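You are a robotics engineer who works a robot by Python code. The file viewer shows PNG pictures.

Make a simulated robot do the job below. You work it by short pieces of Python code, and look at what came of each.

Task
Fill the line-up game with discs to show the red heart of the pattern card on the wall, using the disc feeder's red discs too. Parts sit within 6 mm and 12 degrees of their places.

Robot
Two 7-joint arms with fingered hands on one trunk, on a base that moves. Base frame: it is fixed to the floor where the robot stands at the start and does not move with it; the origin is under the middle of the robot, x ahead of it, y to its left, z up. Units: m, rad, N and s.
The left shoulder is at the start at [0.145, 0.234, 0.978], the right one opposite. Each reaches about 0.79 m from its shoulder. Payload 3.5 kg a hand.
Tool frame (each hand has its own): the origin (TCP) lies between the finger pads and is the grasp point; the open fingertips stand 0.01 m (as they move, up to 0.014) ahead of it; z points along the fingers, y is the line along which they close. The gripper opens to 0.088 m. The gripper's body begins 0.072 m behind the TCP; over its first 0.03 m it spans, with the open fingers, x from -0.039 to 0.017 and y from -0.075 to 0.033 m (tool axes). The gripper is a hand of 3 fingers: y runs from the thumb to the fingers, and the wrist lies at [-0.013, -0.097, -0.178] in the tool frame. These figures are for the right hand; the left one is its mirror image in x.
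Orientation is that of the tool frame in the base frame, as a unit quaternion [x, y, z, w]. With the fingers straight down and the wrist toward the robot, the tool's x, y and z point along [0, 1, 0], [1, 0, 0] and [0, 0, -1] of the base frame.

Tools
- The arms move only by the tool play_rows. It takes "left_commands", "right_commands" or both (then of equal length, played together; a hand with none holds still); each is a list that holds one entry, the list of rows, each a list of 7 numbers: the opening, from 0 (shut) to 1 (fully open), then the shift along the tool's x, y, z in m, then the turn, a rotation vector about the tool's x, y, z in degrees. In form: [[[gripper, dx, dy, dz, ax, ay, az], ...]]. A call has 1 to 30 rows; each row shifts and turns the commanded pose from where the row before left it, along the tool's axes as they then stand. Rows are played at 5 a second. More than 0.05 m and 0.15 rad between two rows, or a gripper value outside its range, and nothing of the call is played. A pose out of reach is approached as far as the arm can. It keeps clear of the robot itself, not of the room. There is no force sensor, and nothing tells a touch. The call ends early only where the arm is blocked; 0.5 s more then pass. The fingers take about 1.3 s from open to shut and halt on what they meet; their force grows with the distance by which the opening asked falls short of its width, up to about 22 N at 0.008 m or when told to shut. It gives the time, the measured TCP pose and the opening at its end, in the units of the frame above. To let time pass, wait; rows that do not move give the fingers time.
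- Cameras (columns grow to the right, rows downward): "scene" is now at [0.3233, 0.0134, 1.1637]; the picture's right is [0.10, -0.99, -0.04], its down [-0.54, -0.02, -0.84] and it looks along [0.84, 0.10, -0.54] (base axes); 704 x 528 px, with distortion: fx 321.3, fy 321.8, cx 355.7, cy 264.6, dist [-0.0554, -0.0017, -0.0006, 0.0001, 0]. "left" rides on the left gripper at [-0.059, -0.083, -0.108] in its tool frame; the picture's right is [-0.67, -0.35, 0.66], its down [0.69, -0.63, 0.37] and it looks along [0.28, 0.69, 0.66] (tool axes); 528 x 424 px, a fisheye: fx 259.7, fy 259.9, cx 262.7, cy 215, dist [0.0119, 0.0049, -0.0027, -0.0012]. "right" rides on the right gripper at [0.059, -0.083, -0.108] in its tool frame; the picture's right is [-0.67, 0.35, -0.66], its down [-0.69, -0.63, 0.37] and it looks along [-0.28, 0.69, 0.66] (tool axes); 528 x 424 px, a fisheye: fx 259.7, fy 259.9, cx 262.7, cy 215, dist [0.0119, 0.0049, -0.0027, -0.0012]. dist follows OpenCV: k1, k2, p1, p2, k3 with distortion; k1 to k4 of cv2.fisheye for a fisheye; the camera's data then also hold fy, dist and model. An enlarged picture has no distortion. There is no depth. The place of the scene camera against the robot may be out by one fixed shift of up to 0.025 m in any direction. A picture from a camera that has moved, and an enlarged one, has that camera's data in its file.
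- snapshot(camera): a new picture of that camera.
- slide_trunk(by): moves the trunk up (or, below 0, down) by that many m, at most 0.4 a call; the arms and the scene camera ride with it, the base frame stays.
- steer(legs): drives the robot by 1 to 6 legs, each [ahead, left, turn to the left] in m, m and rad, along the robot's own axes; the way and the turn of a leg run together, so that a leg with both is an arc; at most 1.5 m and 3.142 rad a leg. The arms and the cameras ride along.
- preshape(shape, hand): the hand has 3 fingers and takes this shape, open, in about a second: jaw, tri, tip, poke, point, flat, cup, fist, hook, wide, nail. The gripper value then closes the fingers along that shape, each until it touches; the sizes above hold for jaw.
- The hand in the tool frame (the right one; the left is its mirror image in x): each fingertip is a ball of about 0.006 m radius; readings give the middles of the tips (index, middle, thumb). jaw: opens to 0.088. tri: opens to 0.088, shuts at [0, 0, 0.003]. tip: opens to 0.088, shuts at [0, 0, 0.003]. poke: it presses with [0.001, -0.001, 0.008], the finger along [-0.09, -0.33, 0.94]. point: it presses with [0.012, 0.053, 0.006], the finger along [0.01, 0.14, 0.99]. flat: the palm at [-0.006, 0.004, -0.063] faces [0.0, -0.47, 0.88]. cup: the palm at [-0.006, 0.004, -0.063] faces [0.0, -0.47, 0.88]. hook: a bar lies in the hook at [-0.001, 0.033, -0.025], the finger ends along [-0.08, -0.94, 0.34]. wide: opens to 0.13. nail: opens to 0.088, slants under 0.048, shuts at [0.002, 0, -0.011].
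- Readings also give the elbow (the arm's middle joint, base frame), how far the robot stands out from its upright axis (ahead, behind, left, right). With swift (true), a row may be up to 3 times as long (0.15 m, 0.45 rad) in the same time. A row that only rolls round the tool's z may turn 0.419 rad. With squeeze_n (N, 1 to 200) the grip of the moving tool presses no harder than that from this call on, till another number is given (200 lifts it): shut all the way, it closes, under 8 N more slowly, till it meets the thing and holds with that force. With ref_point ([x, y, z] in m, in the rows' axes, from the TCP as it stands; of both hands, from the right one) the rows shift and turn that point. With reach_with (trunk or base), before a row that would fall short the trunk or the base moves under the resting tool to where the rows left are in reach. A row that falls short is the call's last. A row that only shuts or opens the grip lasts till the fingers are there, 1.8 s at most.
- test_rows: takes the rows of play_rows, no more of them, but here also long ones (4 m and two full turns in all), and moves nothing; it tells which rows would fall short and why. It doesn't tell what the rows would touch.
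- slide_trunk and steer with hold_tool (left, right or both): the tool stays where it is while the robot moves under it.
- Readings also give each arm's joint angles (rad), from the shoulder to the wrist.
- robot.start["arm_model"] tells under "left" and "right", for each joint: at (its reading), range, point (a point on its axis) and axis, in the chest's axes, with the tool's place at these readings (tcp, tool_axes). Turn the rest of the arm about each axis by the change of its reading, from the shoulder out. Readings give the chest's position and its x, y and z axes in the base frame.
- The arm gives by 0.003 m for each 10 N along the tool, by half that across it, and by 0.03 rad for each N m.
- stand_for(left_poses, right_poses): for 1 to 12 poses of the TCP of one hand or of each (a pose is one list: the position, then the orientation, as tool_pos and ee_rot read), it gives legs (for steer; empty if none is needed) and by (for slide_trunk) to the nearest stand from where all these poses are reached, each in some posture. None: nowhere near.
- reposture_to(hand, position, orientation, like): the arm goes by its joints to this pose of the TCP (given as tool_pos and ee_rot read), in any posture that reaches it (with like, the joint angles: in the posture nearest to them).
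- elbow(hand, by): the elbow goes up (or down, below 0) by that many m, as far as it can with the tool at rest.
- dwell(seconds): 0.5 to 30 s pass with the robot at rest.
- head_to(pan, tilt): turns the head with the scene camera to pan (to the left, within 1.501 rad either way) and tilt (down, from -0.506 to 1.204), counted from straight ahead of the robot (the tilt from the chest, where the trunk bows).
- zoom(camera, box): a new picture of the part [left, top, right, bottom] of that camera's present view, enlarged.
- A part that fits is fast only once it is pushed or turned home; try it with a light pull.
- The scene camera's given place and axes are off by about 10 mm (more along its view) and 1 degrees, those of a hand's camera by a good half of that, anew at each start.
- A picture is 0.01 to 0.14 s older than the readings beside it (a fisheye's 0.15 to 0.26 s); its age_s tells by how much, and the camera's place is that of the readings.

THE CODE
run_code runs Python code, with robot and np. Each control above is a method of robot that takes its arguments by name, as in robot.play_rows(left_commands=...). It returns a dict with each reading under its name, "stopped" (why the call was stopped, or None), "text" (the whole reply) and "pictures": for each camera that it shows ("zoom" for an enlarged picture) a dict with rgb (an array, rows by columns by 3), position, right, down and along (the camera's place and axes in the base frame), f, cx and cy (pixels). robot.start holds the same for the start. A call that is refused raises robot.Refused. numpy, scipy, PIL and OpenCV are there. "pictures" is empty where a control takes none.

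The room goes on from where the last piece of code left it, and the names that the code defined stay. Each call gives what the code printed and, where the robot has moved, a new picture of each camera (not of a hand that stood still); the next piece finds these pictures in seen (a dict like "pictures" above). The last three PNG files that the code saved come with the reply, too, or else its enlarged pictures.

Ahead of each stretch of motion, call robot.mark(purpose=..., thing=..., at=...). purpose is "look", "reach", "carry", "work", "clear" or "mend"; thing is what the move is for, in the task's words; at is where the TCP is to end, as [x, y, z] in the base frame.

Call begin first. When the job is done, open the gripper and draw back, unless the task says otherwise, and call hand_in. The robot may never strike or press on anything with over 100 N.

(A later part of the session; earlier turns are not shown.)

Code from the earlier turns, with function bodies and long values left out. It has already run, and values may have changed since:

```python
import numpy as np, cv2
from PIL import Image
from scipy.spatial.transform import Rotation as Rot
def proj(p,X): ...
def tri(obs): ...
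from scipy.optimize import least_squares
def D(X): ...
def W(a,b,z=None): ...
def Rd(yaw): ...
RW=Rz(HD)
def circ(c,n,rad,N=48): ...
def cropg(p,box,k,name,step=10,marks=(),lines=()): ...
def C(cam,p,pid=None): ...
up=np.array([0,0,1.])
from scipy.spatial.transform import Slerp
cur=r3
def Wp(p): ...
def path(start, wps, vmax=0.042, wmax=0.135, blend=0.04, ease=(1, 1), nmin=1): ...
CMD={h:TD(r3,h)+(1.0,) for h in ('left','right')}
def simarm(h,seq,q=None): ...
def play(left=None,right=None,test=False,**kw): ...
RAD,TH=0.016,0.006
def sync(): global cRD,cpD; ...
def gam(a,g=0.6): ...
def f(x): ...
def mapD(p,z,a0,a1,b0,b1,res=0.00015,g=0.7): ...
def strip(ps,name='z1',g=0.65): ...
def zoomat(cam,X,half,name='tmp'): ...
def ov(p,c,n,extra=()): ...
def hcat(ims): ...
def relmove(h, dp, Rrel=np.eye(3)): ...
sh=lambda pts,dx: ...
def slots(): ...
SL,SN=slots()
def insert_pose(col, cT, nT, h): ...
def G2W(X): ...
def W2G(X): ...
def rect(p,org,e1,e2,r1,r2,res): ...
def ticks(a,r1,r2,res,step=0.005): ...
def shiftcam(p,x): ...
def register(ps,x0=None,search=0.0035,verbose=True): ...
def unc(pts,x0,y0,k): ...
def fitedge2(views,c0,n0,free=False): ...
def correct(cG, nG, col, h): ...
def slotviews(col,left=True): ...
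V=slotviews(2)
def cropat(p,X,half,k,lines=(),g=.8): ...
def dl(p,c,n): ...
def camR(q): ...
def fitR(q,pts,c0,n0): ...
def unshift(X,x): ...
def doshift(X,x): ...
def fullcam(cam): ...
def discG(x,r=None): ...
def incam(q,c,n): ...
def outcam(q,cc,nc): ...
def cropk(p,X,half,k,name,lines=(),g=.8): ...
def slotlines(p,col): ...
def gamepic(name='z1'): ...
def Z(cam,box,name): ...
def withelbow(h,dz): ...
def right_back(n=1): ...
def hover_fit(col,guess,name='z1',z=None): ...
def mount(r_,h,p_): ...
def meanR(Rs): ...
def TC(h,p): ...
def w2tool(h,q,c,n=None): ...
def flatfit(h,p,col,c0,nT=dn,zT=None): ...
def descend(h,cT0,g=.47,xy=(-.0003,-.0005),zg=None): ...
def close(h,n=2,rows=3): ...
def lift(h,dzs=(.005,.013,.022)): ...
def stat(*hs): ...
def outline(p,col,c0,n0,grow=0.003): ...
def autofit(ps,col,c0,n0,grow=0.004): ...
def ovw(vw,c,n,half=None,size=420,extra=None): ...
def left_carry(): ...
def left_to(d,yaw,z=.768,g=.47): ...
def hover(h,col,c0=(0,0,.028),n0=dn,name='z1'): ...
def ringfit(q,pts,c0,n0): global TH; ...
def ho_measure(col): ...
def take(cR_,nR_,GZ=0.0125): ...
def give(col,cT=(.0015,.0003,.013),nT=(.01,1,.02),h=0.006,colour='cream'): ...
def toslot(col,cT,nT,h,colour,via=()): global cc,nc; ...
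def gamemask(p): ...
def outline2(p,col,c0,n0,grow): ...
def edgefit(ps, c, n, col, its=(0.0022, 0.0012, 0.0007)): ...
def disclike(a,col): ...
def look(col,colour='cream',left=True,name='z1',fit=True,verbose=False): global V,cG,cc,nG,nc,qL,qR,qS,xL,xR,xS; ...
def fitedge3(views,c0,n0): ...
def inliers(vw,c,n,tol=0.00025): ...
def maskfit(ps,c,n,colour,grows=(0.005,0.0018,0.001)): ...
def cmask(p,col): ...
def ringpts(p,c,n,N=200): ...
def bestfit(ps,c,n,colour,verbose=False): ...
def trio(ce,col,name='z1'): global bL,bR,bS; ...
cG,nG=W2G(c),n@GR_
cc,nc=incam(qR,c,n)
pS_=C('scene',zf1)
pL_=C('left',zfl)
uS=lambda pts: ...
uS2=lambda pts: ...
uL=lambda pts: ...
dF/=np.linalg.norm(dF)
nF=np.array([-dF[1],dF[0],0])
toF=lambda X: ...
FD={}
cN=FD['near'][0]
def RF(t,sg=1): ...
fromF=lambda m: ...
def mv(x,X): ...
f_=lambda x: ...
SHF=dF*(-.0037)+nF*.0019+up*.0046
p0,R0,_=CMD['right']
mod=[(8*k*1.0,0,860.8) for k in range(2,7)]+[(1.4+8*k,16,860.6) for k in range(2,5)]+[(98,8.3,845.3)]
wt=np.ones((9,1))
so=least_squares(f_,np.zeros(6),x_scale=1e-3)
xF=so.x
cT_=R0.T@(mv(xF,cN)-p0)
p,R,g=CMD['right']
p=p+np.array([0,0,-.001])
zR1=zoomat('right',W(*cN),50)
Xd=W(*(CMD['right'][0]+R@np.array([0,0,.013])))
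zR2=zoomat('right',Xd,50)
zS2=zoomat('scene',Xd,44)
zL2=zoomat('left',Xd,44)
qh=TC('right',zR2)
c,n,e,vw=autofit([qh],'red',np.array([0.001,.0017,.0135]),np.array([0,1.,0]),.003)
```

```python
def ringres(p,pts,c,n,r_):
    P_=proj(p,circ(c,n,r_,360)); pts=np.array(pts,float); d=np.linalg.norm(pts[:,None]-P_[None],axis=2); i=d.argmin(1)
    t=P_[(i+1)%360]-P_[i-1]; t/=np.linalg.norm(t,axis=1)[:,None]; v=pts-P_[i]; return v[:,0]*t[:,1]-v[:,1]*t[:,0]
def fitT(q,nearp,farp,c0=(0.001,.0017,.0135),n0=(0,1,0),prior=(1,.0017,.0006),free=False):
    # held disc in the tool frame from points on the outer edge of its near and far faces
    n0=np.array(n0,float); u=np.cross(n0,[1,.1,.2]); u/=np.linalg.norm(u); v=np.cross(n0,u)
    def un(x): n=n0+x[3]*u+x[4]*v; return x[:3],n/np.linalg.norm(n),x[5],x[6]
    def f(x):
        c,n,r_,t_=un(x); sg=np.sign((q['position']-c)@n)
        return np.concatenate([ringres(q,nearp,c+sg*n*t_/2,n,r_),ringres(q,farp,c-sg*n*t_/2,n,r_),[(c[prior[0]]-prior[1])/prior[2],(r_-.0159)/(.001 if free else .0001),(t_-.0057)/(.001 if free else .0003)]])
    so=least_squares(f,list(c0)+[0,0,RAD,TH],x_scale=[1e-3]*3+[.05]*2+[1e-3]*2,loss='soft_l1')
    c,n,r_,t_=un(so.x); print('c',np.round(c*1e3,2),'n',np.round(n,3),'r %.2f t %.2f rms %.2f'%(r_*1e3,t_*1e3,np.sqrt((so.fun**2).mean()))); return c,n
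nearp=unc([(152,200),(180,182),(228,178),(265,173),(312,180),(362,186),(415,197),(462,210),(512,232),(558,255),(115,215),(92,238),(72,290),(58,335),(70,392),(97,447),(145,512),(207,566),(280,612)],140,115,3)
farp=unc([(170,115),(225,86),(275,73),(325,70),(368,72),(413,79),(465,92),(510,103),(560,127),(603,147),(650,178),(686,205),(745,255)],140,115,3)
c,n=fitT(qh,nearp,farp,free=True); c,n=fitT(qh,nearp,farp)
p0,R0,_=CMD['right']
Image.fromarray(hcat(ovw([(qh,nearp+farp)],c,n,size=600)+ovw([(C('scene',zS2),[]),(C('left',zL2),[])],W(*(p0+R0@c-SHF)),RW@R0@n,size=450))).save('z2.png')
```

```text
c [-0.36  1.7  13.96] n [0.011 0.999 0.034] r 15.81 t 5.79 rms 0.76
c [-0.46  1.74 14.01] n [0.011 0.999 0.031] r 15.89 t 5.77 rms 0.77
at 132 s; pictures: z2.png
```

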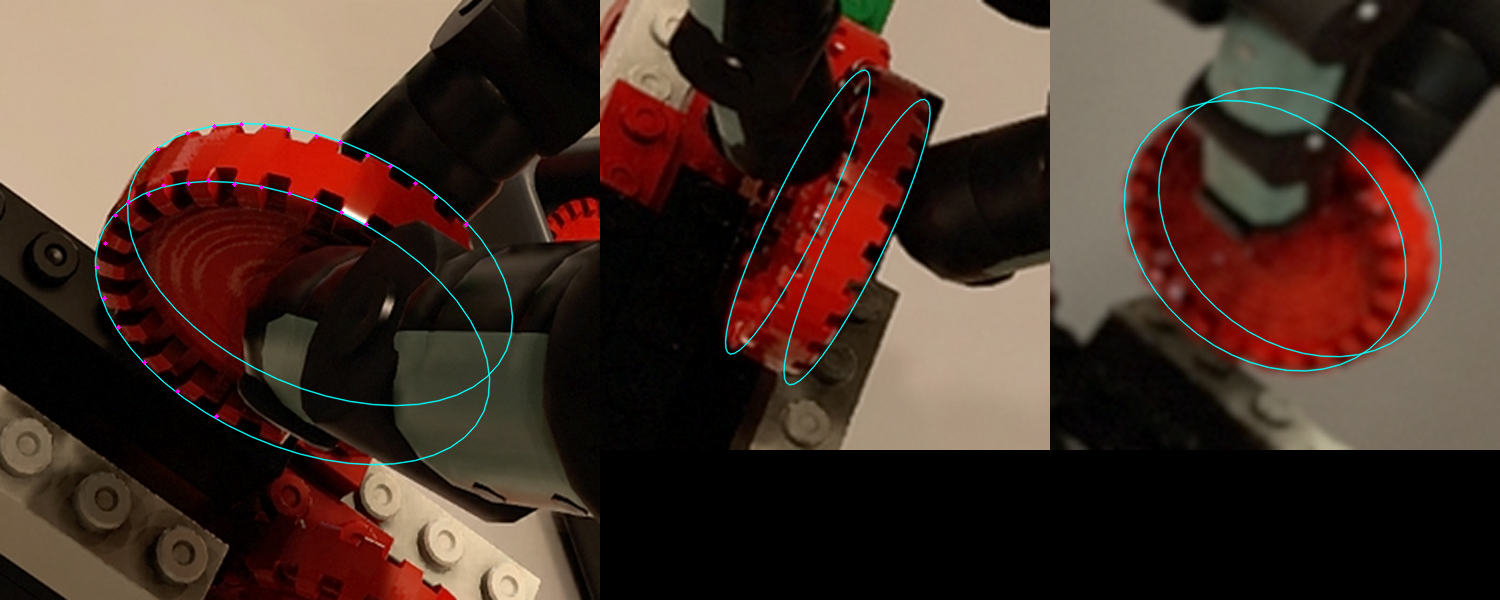

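```python
OFF=np.array([-.0004,.0018,-.0003]); cT_,nT_=c,n
def toslot(col,cT,nT,h,colour,via=(),sq=2.5):
    global cc,nc
    pi_,Ri=insert_pose(col,cT,nT,h); pi_=pi_+OFF
    robot.mark(purpose="carry", thing=colour+" disc to column %d"%col, at=Wp(pi_-np.array([0,0,h+.012])))
    sync(); p=CMD['right'][0]; dv=p-pi_; dv[2]=0; dv/=np.linalg.norm(dv)
    seq=path(CMD['right'],list(via)+[(pi_+dv*.012+np.array([0,0,.045]),Ri,0),(pi_+np.array([0,0,.014]),Ri,0),(pi_,Ri,0)],vmax=0.036,blend=.02); simarm('right',seq)
    play(right=seq,squeeze_n=sq)
    cc,nc=incam(TC('right',V['R']),np.array(cT),np.array(nT)/np.linalg.norm(nT))
p,R,_=CMD['right']
toslot(3,cT_,nT_,.004,"feeder's red",via=[(p+np.array([.03,0,.05]),Slerp([0,1],Rot.from_matrix([R,Rd(0)]))(.1).as_matrix(),0)])
look(3,'red',fit=False); ce=G2W((0,0,.020)); trio(ce,3,'z2')
```

```text
right 13 rows; bottle 0.265 margin 0.20 err 0.0001 |q6| 0.53 dq 0.22 [ 1.16  0.93 -1.04  1.49  1.22 -1.23  1.2 ] elbow [0.05 0.   1.14]
right t=134.6 [0.3927 0.1788 0.9551] err [ 0.1  1.8 -0.3] open 0.0083 tips [0.0006, 0.0099, 0.0033] [-0.0002, -0.0063, 0.0024] q [ 1.16  0.92 -1.03  1.48  1.23 -1.24  1.19]
disc mm [-1.24  1.01 21.86] n [ 0.005  1.    -0.006] foot w 0.92 h 5.86 med 0.00
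at 135 s; pictures: scene, right, z1.png, z2.png
```

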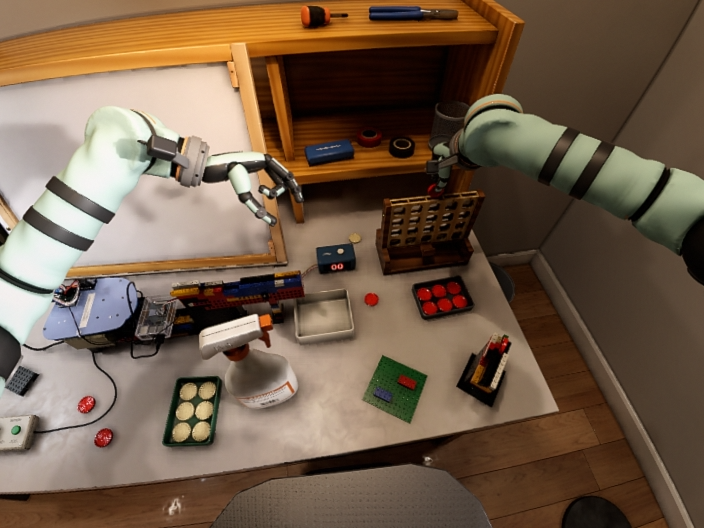

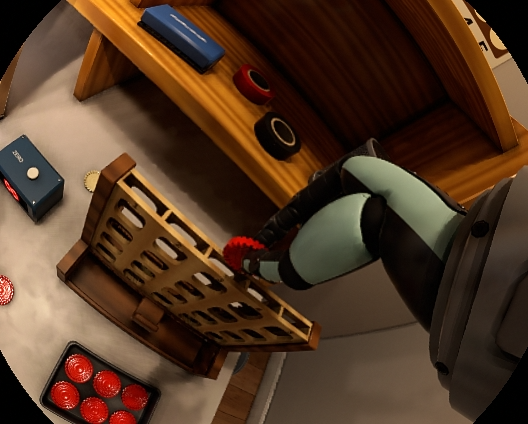

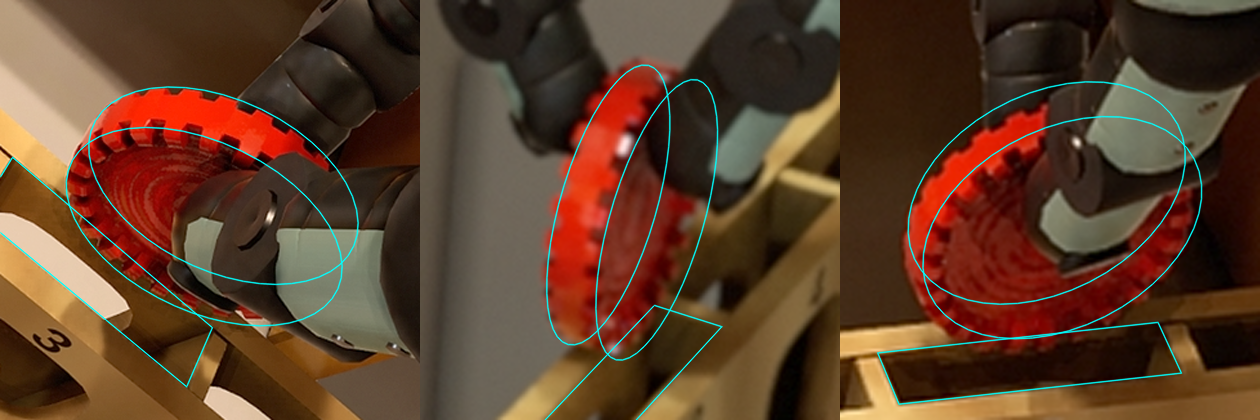

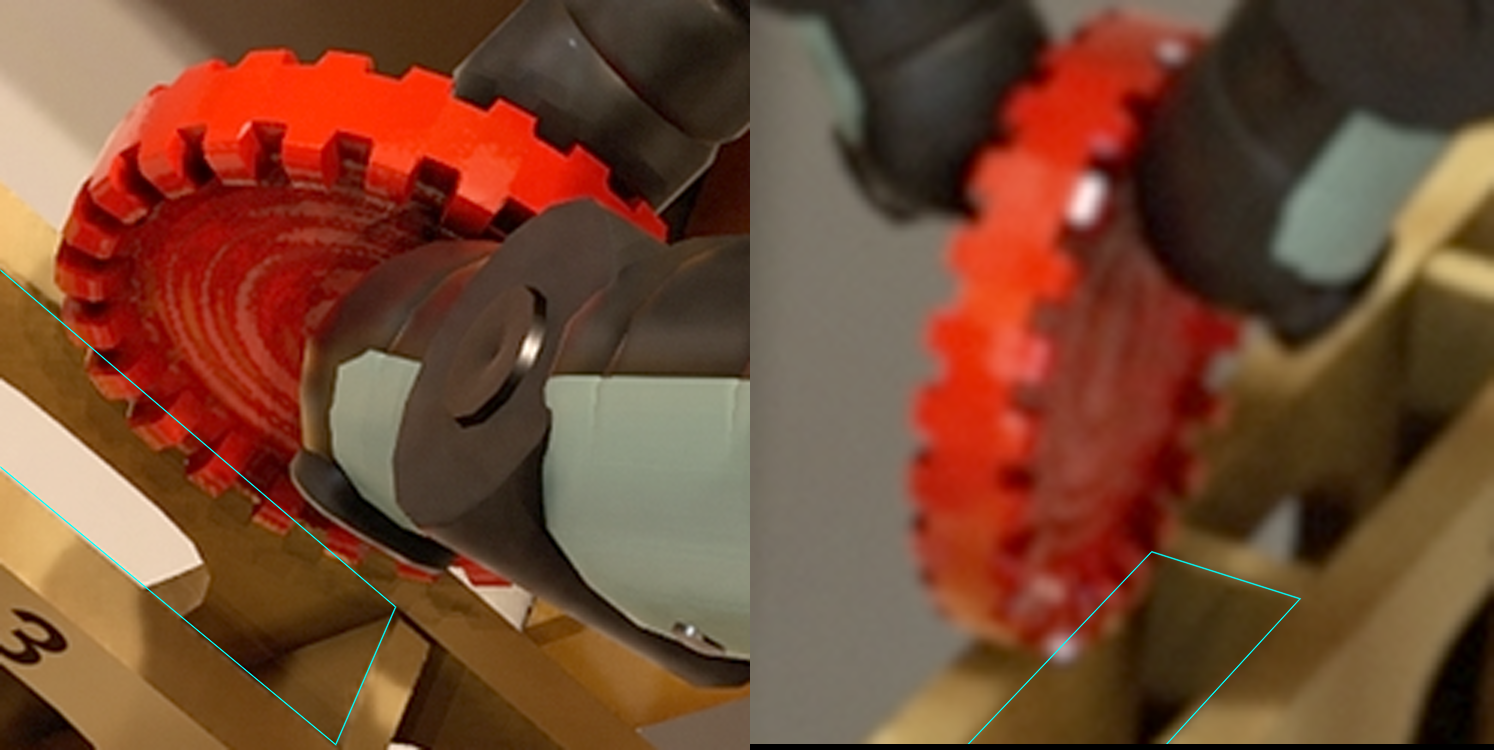

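```python
def dip(da,db,dz,col,colour,sq=2.5):
    global ce
    p,R,g=CMD['right']; l=np.array([da,db,0])
    play(right=[(p+l+[0,0,dz*.25],R,0),(p+l+[0,0,dz*.65],R,0),(p+l+[0,0,dz],R,0)],squeeze_n=sq)
    look(col,colour,fit=False); ce=G2W(cG)
dip(-.0016,-.001,-.008,3,'red'); trio(ce,3,'z2')
```

```text
right t=135.7 [0.3916 0.1774 0.9485] err [0.6 1.4 1.1] open 0.0083 tips [0.0006, 0.0099, 0.0033] [-0.0002, -0.0063, 0.0024] q [ 1.15  0.92 -1.03  1.48  1.21 -1.23  1.19]
disc mm [ 0.52 -1.2  12.04] n [ 0.004  1.    -0.006] foot w -1.30 h -3.96 med 0.00
at 136 s; pictures: scene, right, z1.png, z2.png
```

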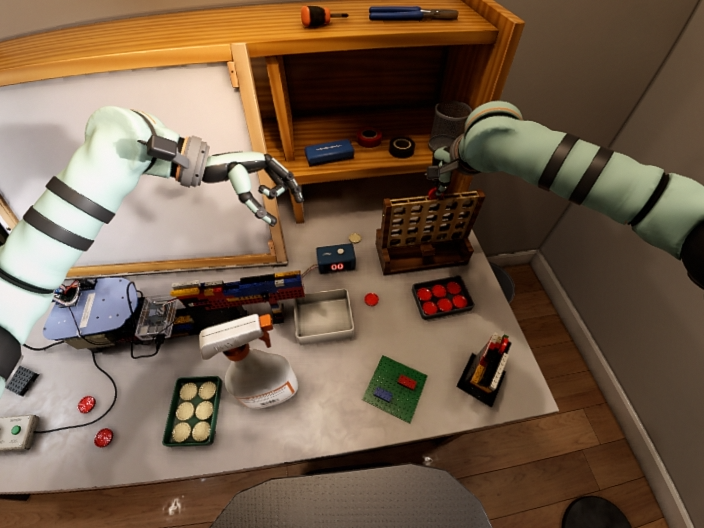

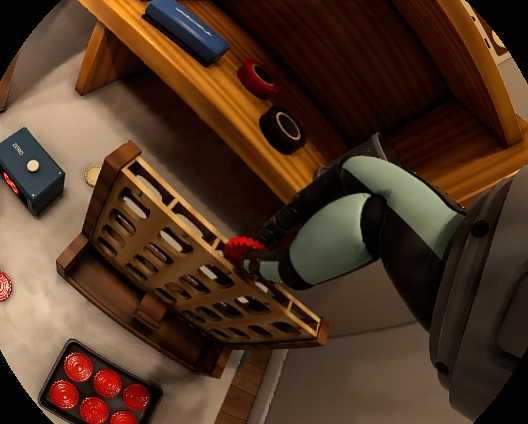

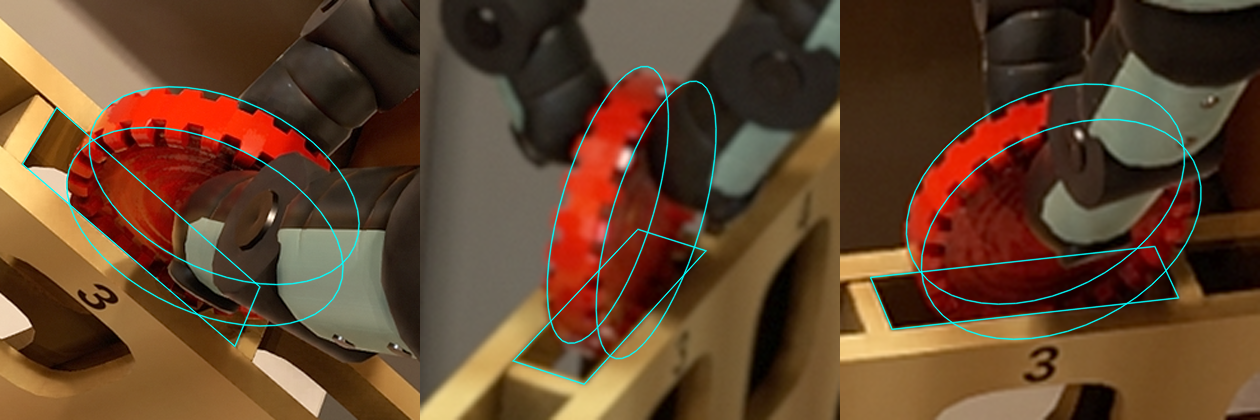

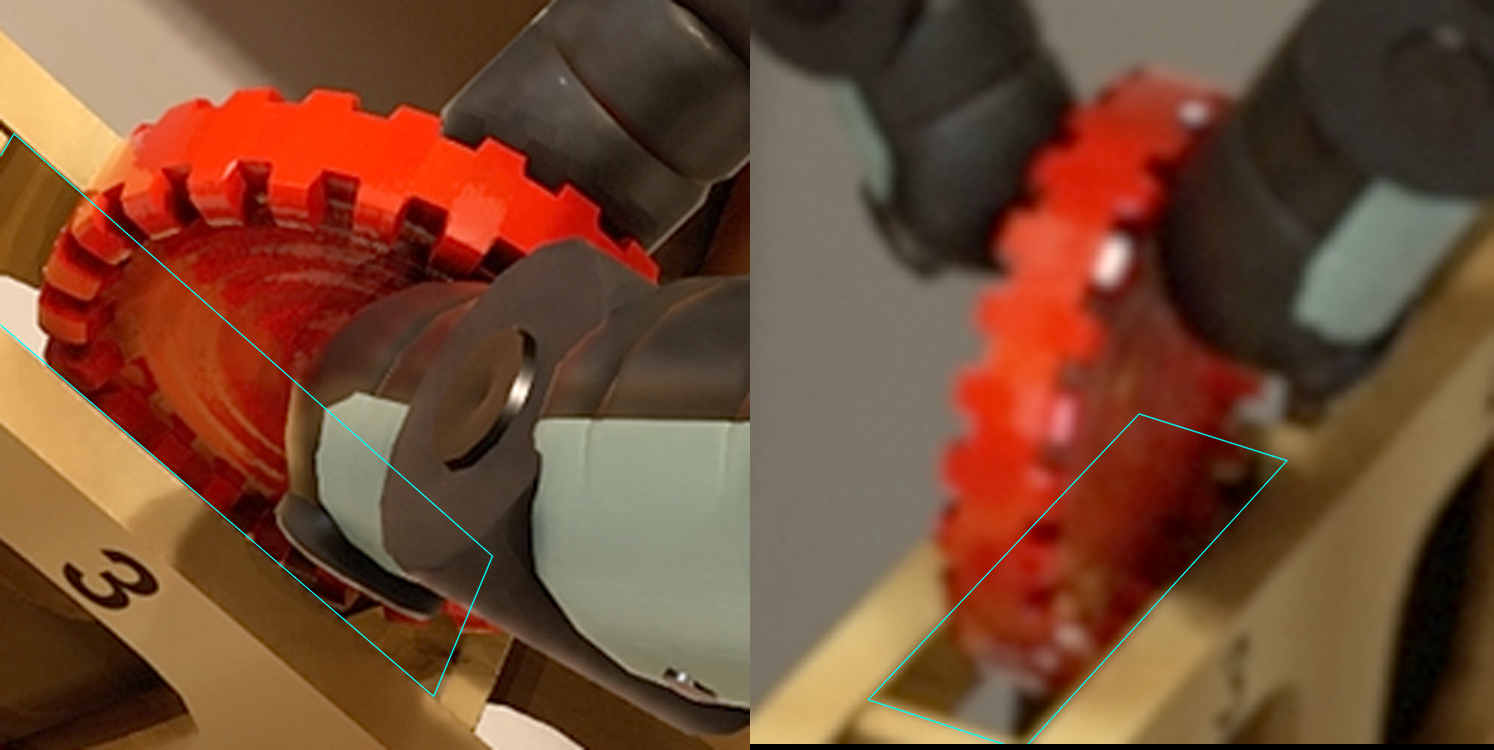

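```python
dip(.0008,.0002,-.008,3,'red')
for nm,s_,l_ in (('red outer',(215,340),(380,272)),('red inner',(335,342),(368,232)),('tan1',(380,185),(228,160)),('tan2',(343,270),(280,210)),('red corner',(178,282),(330,260))):
    X_,e=tri([(pS_,uS([s_])[0]),(pL_,uL([l_])[0])]); print(nm,toF(D(X_))*1e3,e)
Image.fromarray(cropg(dict(rgb=gam(zR2['rgb'],.45)),(130,300,500,528),3.5,None)).save('z2.png')
```

```text
right t=136.8 [0.3939 0.177  0.9399] err [2.  0.7 0.5] open 0.0075 tips [0.0001, 0.0109, 0.0028] [0.0009, -0.0057, 0.0023] q [ 1.14  0.92 -1.04  1.47  1.19 -1.21  1.18]
disc mm [ 0.3  -0.18  4.66] n [ 0.002  1.    -0.003] foot w -0.23 h -11.34 med 0.00
red outer [ 67.2564  24.6633 853.8238] [0.0001, 0.0001]
red inner [ 74.0255  16.6178 850.463 ] [0.0001, 0.0001]
tan1 [ 91.2426  17.0157 845.1914] [0.0001, 0.0001]
tan2 [ 83.1837  17.0794 844.9009] [0.0001, 0.0001]
red corner [ 70.6074  28.4066 853.3595] [0.0, 0.0]
at 137 s; pictures: scene, right, z1.png, z2.png
```

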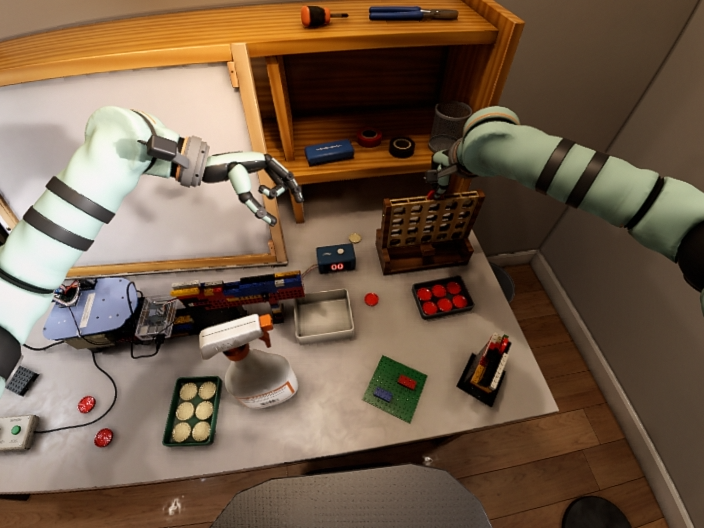

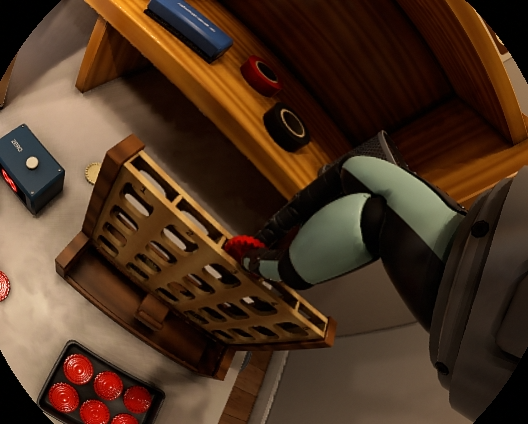

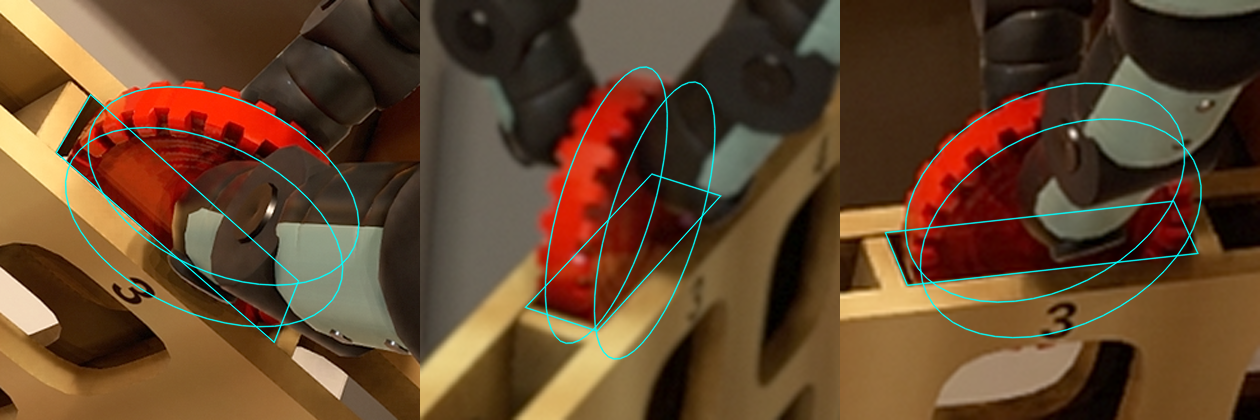

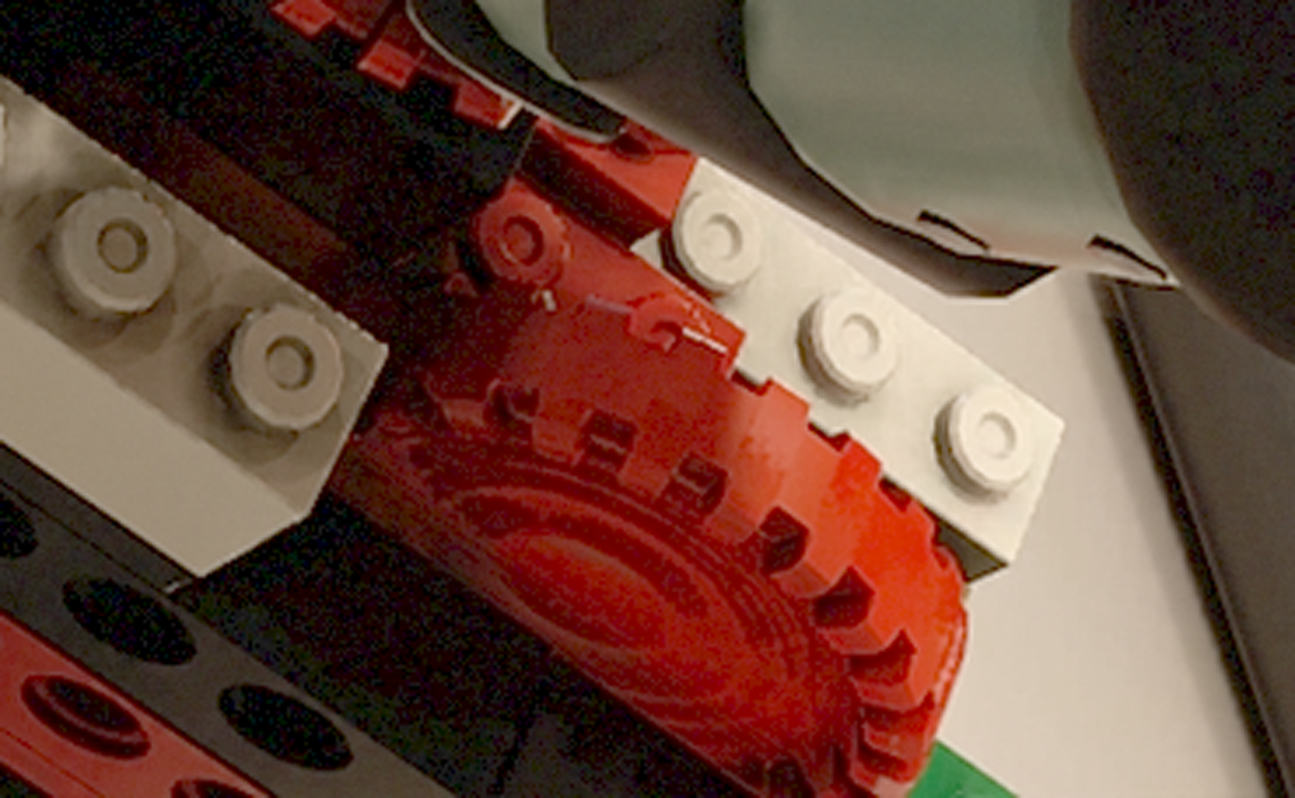

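```python
def release(thing):
    p,R,g=CMD['right']
    robot.mark(purpose="clear", thing=thing, at=Wp(p+np.array([-.004,0,.03])))
    return [(p,R,.26),(p+np.array([0,0,.008]),R,.26),(p+np.array([-.004,0,.03]),R,.26)]
cF=FD['far'][0]; SHF=dF*(-.0038)+nF*.0018+up*.0042
Rg=RF(-.35); pg=cF+SHF-Rg@np.array([0,0.0005,.014]); ph=pg+np.array([0,0,.02])
s1=release("red disc in column 3"); play(right=s1[:2])
robot.mark(purpose="reach", thing="second red disc in the disc feeder", at=Wp(pg))
seq=path(CMD['right'],[s1[2],((.33,.165,1.0),Slerp([0,1],Rot.from_matrix([CMD['right'][1],Rg]))(.15).as_matrix(),.26),(ph+np.array([0.015,0,.05]),Rg,.26),(ph,Rg,.26)],vmax=.04,blend=.02)
simarm('right',seq); play(right=seq)
zR1=zoomat('right',W(*cF),60); zS1=zoomat('scene',W(*cF),44); zL1=zoomat('left',W(*cF),44)
Image.fromarray(cropg(dict(rgb=gam(zR1['rgb'],.6)),(0,0,528,528),2,None)).save('z1.png'); Image.fromarray(hcat([gam(zS1['rgb'],.7),gam(zL1['rgb'],.7)])).save('z2.png'); gamepic('z3')
```

```text
right t=138.5 [0.3913 0.1769 0.9489] err [-0.5  0.6  1.5] open 0.0216 tips [0.0012, 0.0182, 0.0034] [-0.0002, -0.0183, 0.0031] q [ 1.15  0.92 -1.03  1.48  1.21 -1.23  1.19]
right 11 rows; bottle 0.269 margin 0.47 err 0.0002 |q6| 0.77 dq 0.29 [ 0.39  1.53 -0.8   2.02  2.25 -0.77 -0.42] elbow [-0.14 -0.11  1.17]
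right t=141.0 [0.1005 0.1302 0.882 ] err [ 0.2  0.4 -0.4] open 0.0216 tips [0.0012, 0.0182, 0.0034] [-0.0002, -0.0183, 0.0031] q [ 0.38  1.52 -0.78  2.01  2.23 -0.78 -0.4 ]
at 141 s; pictures: scene, right, z1.png, z2.png, z3.png
```

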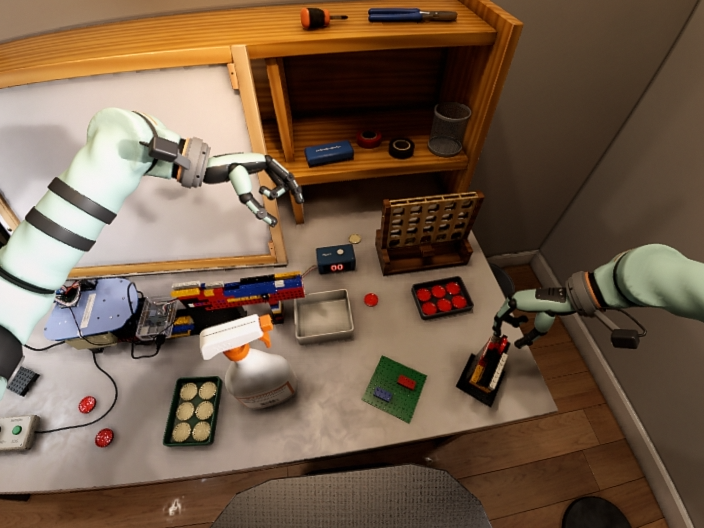

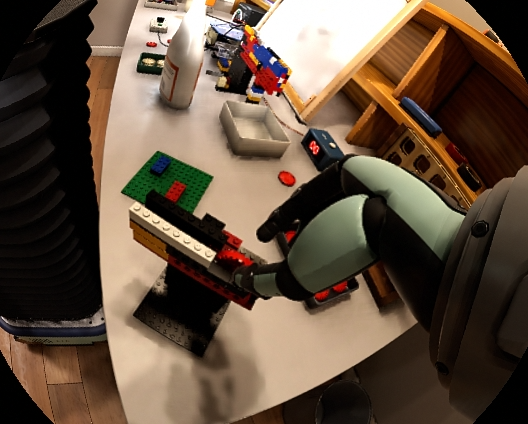

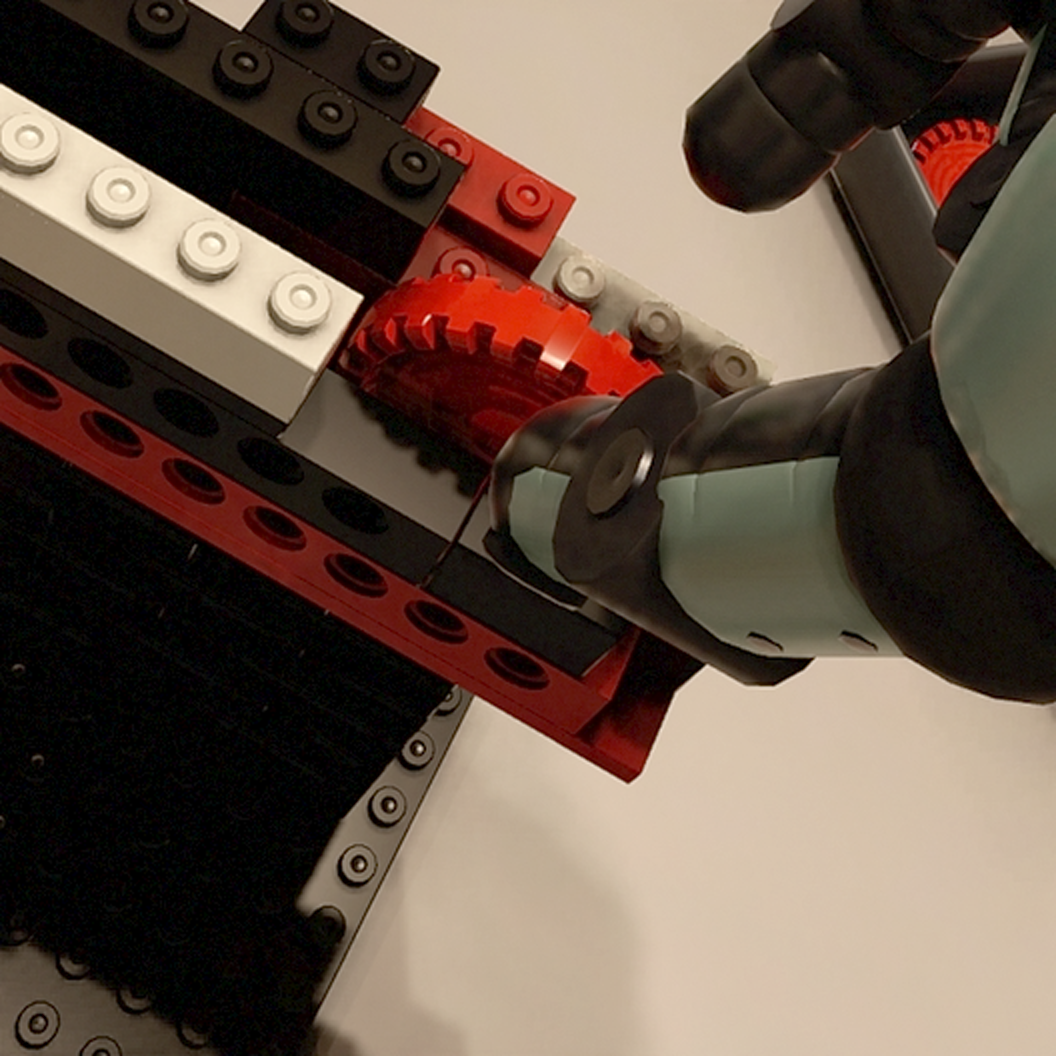

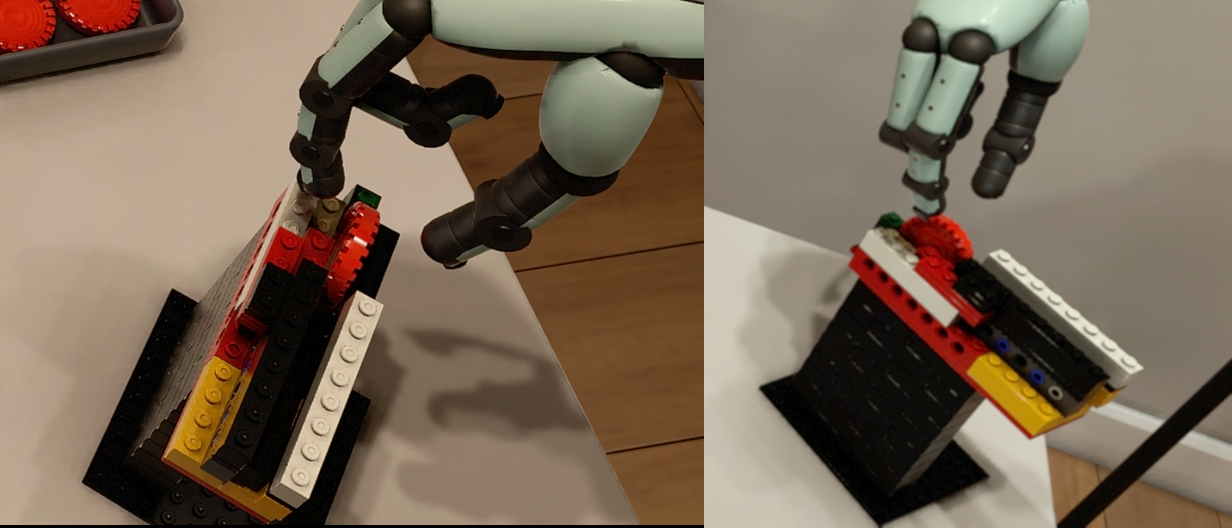

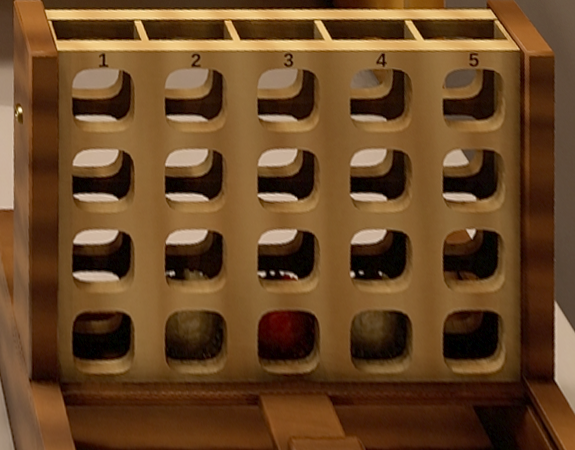

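```python
q=TC('right',zR1); p0,R0,_=CMD['right']
mod=[(8*k*1.0,0,860.8) for k in range(4,8)]+[(1.4+8*k,16,860.6) for k in range(4,8)]+[(66.5,24.6,853.9),(74.6,24.8,847.4),(82.6,24.8,847.4),(90.6,24.8,847.4)]
uvs=unc([(28,140),(119,193),(210,246),(301,298),(159,14),(243,65),(328,114),(412,164),(526,198),(581,277),(658,322),(734,366)],0,0,2)
XM=np.array([fromF(np.array(m)*1e-3) for m in mod]); wt=np.ones((12,1)); wt[8:]=.5
so=least_squares(f_,np.zeros(6),x_scale=1e-3); print(so.x*1e3,np.round(so.fun,1))
xF=so.x; d_=mv(xF,cF)-cF
cT_=R0.T@(mv(xF,cF)-p0); print('disc in tool',cT_,'shift in F',d_@dF*1e3,d_@nF*1e3,d_[2]*1e3)
Image.fromarray(hcat(ovw([(q,[])],cT_,R0.T@FD['far'][1],size=600)+ovw([(C('scene',zS1),[]),(C('left',zL1),[])],W(*cF),RW@FD['far'][1],size=450))).save('z1.png')
for nm,s_,l_ in (('index',(322,178),(926,200)),('thumb',(447,240),(990,181))):
    X_,e=tri([(C('scene',zS1),s_),(C('left',zL1),sh([l_],704)[0])]); print(nm,e,'F',toF(D(X_))*1e3)
print([toF(p0+R0@np.array(t_))*1e3 for t_ in cur['right_fingertips'][::2]])
```

```text
[-0.2678  2.8586  3.819  -7.4665  2.2536 -9.656 ] [-0.1 -1.1  0.2 -0.5  0.2  0.   0.1  0.9 -0.5  0.2  0.   0.1 -0.1  0.9  0.1  1.1 -0.  -1.5  0.2 -0.9 -0.  -0.7  0.  -0.4 -0.7  0.2 -1. ]
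disc in tool [-0.0086  0.0003  0.0325] shift in F -2.0885231157326247 1.551476812393906 3.9290112177144954
index [0.0009, 0.0009] F [ 82.7441  25.3811 874.3107]
thumb [0.0003, 0.0003] F [ 81.8035 -10.2445 876.2586]
[array([ 78.255 ,  26.9714, 879.5913]), array([ 79.673 ,  -9.5286, 879.3931])]
at 141 s; pictures: z1.png
```

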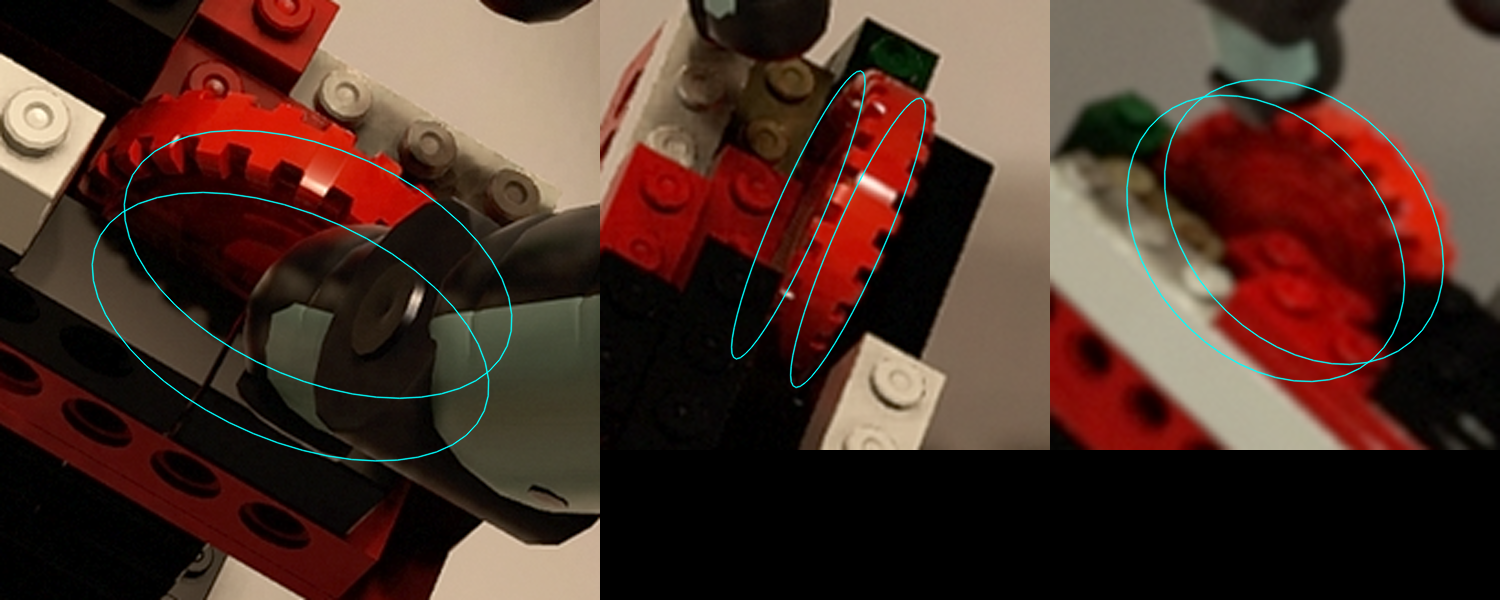

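```python
Image.fromarray(hcat([cropg(dict(rgb=gam(zR1['rgb'],.55)),(155,120,345,260),4,None),cropg(dict(rgb=gam(zS1['rgb'],.55)),(300,175,400,315),4,None),cropg(dict(rgb=gam(zL1['rgb'],.55)),(180,190,290,300),4,None)])).save('z1.png')
```

```text
at 141 s; pictures: z1.png
```

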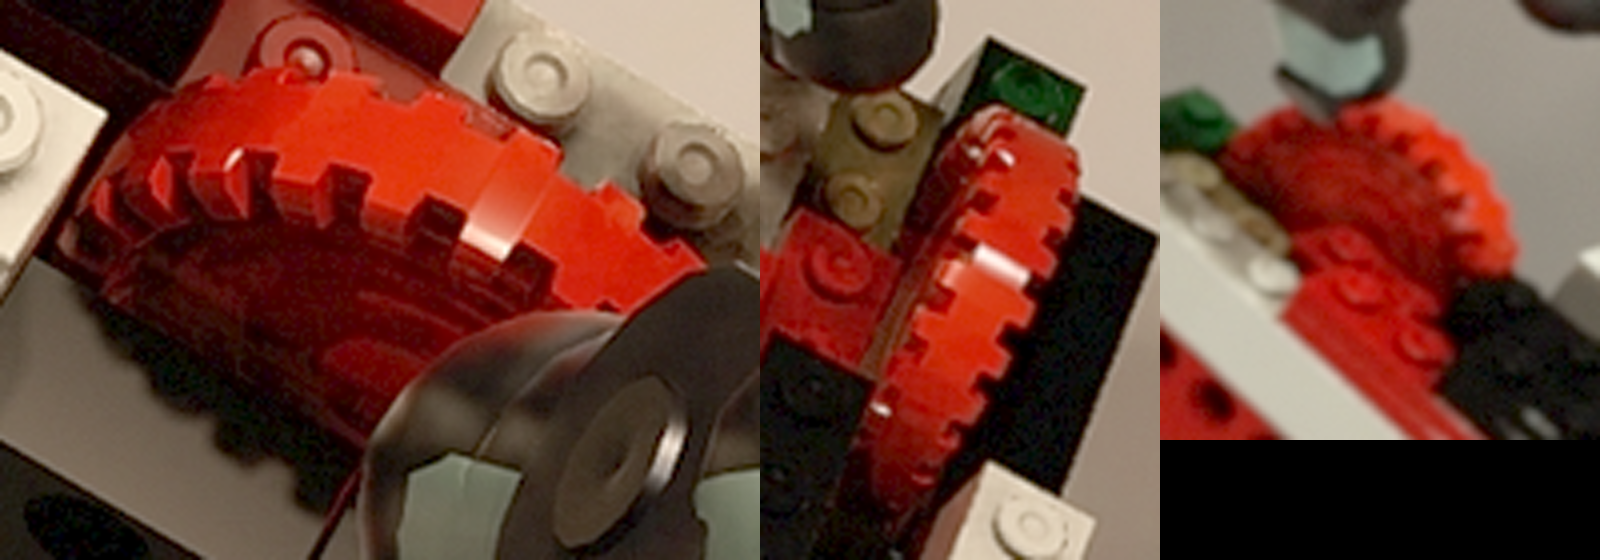

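```python
nearp=unc([(60,240),(85,205),(112,185),(160,168),(190,175),(235,165),(270,178),(322,178),(365,200),(410,218),(460,238),(505,258),(552,290)],155,120,4)
farp=unc([(160,98),(210,76),(255,70),(290,68),(335,69),(378,78),(425,92),(470,103),(520,127),(560,150),(605,182),(640,205),(680,240),(703,265)],155,120,4)
nT0=R0.T@Rot.from_rotvec(xF[3:]).as_matrix()@nF
c,n=fitT(q,nearp,farp,c0=cT_,prior=(1,float(R0[:,1]@(mv(xF,fromF(np.array([.078,.0084,.846])))-p0)),.0005))
inv=lambda x,X:(X-cN-x[:3])@Rot.from_rotvec(x[3:]).as_matrix()+cN
print('F by right',toF(inv(xF,p0+R0@c))*1e3)
vw=[(C('scene',zS1),unc(sh([(1000,105),(1040,122),(1072,148),(1080,195),(1062,255),(1035,315),(1008,365),(982,415),(955,460),(925,505),(960,118),(925,185),(900,255),(880,320)],760),300,175,4)),(C('left',zL1),unc(sh([(1228,145),(1265,115),(1385,98),(1420,112),(1455,140),(1485,175),(1508,215),(1519,255)],1160),180,190,4))]
c2_,n2_,_,_,e=fitedge2(vw,W(*cF),RW@nF); print('F by scene/left',toF(D(c2_))*1e3,RW.T@n2_,e)
Image.fromarray(hcat(ovw([(q,nearp+farp)],c,n,size=600)+ovw(vw,c2_,n2_,size=450))).save('z1.png')
```

```text
c [-4.99  1.19 32.04] n [-0.018  1.    -0.01 ] r 15.91 t 5.65 rms 0.68
F by right [ 76.3319   8.3661 846.6577]
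F by scene/left [ 79.6652   6.8314 845.1612] [ 0.6603  0.7496 -0.046 ] 2.4237706324674617
at 141 s; pictures: z1.png
```

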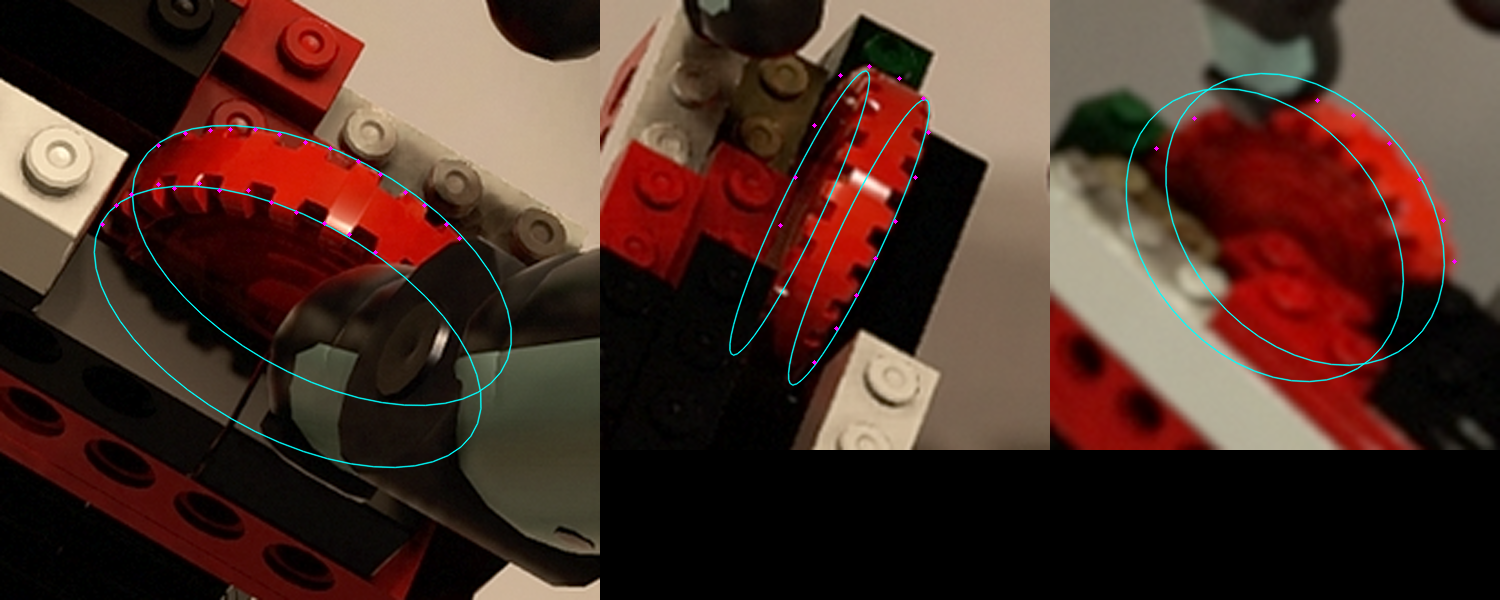

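```python
pg,Rg=relmove('right',c+np.array([-.0006,0,0])-np.array([0,.0012,.0138]))
print('tips F',[toF(inv(xF,pg+Rg@np.array(t_)))*1e3 for t_ in cur['right_fingertips'][::2]])
play(right=path(CMD['right'],[(pg+np.array([0,0,.009]),Rg,.26),(pg,Rg,.26)],vmax=.009,blend=.003))
zR1=zoomat('right',W(*cF),50); zS1=zoomat('scene',W(*cF),44); zL1=zoomat('left',W(*cF),44)
q=TC('right',zR1)
Image.fromarray(hcat([cropg(dict(rgb=gam(zR1['rgb'],.6)),(0,0,528,528),1.4,None,lines=dl(q,np.array([0,.0012,.0138]),np.array([0,1.,0]))),cropg(dict(rgb=gam(zS1['rgb'],.6)),(230,110,460,340),2.,None),cropg(dict(rgb=gam(zL1['rgb'],.6)),(130,110,330,310),2.,None)])).save('z1.png')
```

```text
tips F [array([ 79.2041,  25.3238, 856.7426]), array([ 80.9734, -11.1585, 856.2821])]
right t=142.1 [0.0988 0.13   0.8626] err [-0.8 -0.5 -0.7] open 0.0215 tips [0.0012, 0.0182, 0.0034] [-0.0002, -0.0183, 0.0031] q [ 0.37  1.48 -0.79  1.98  2.2  -0.77 -0.42]
at 142 s; pictures: scene, right, z1.png
```

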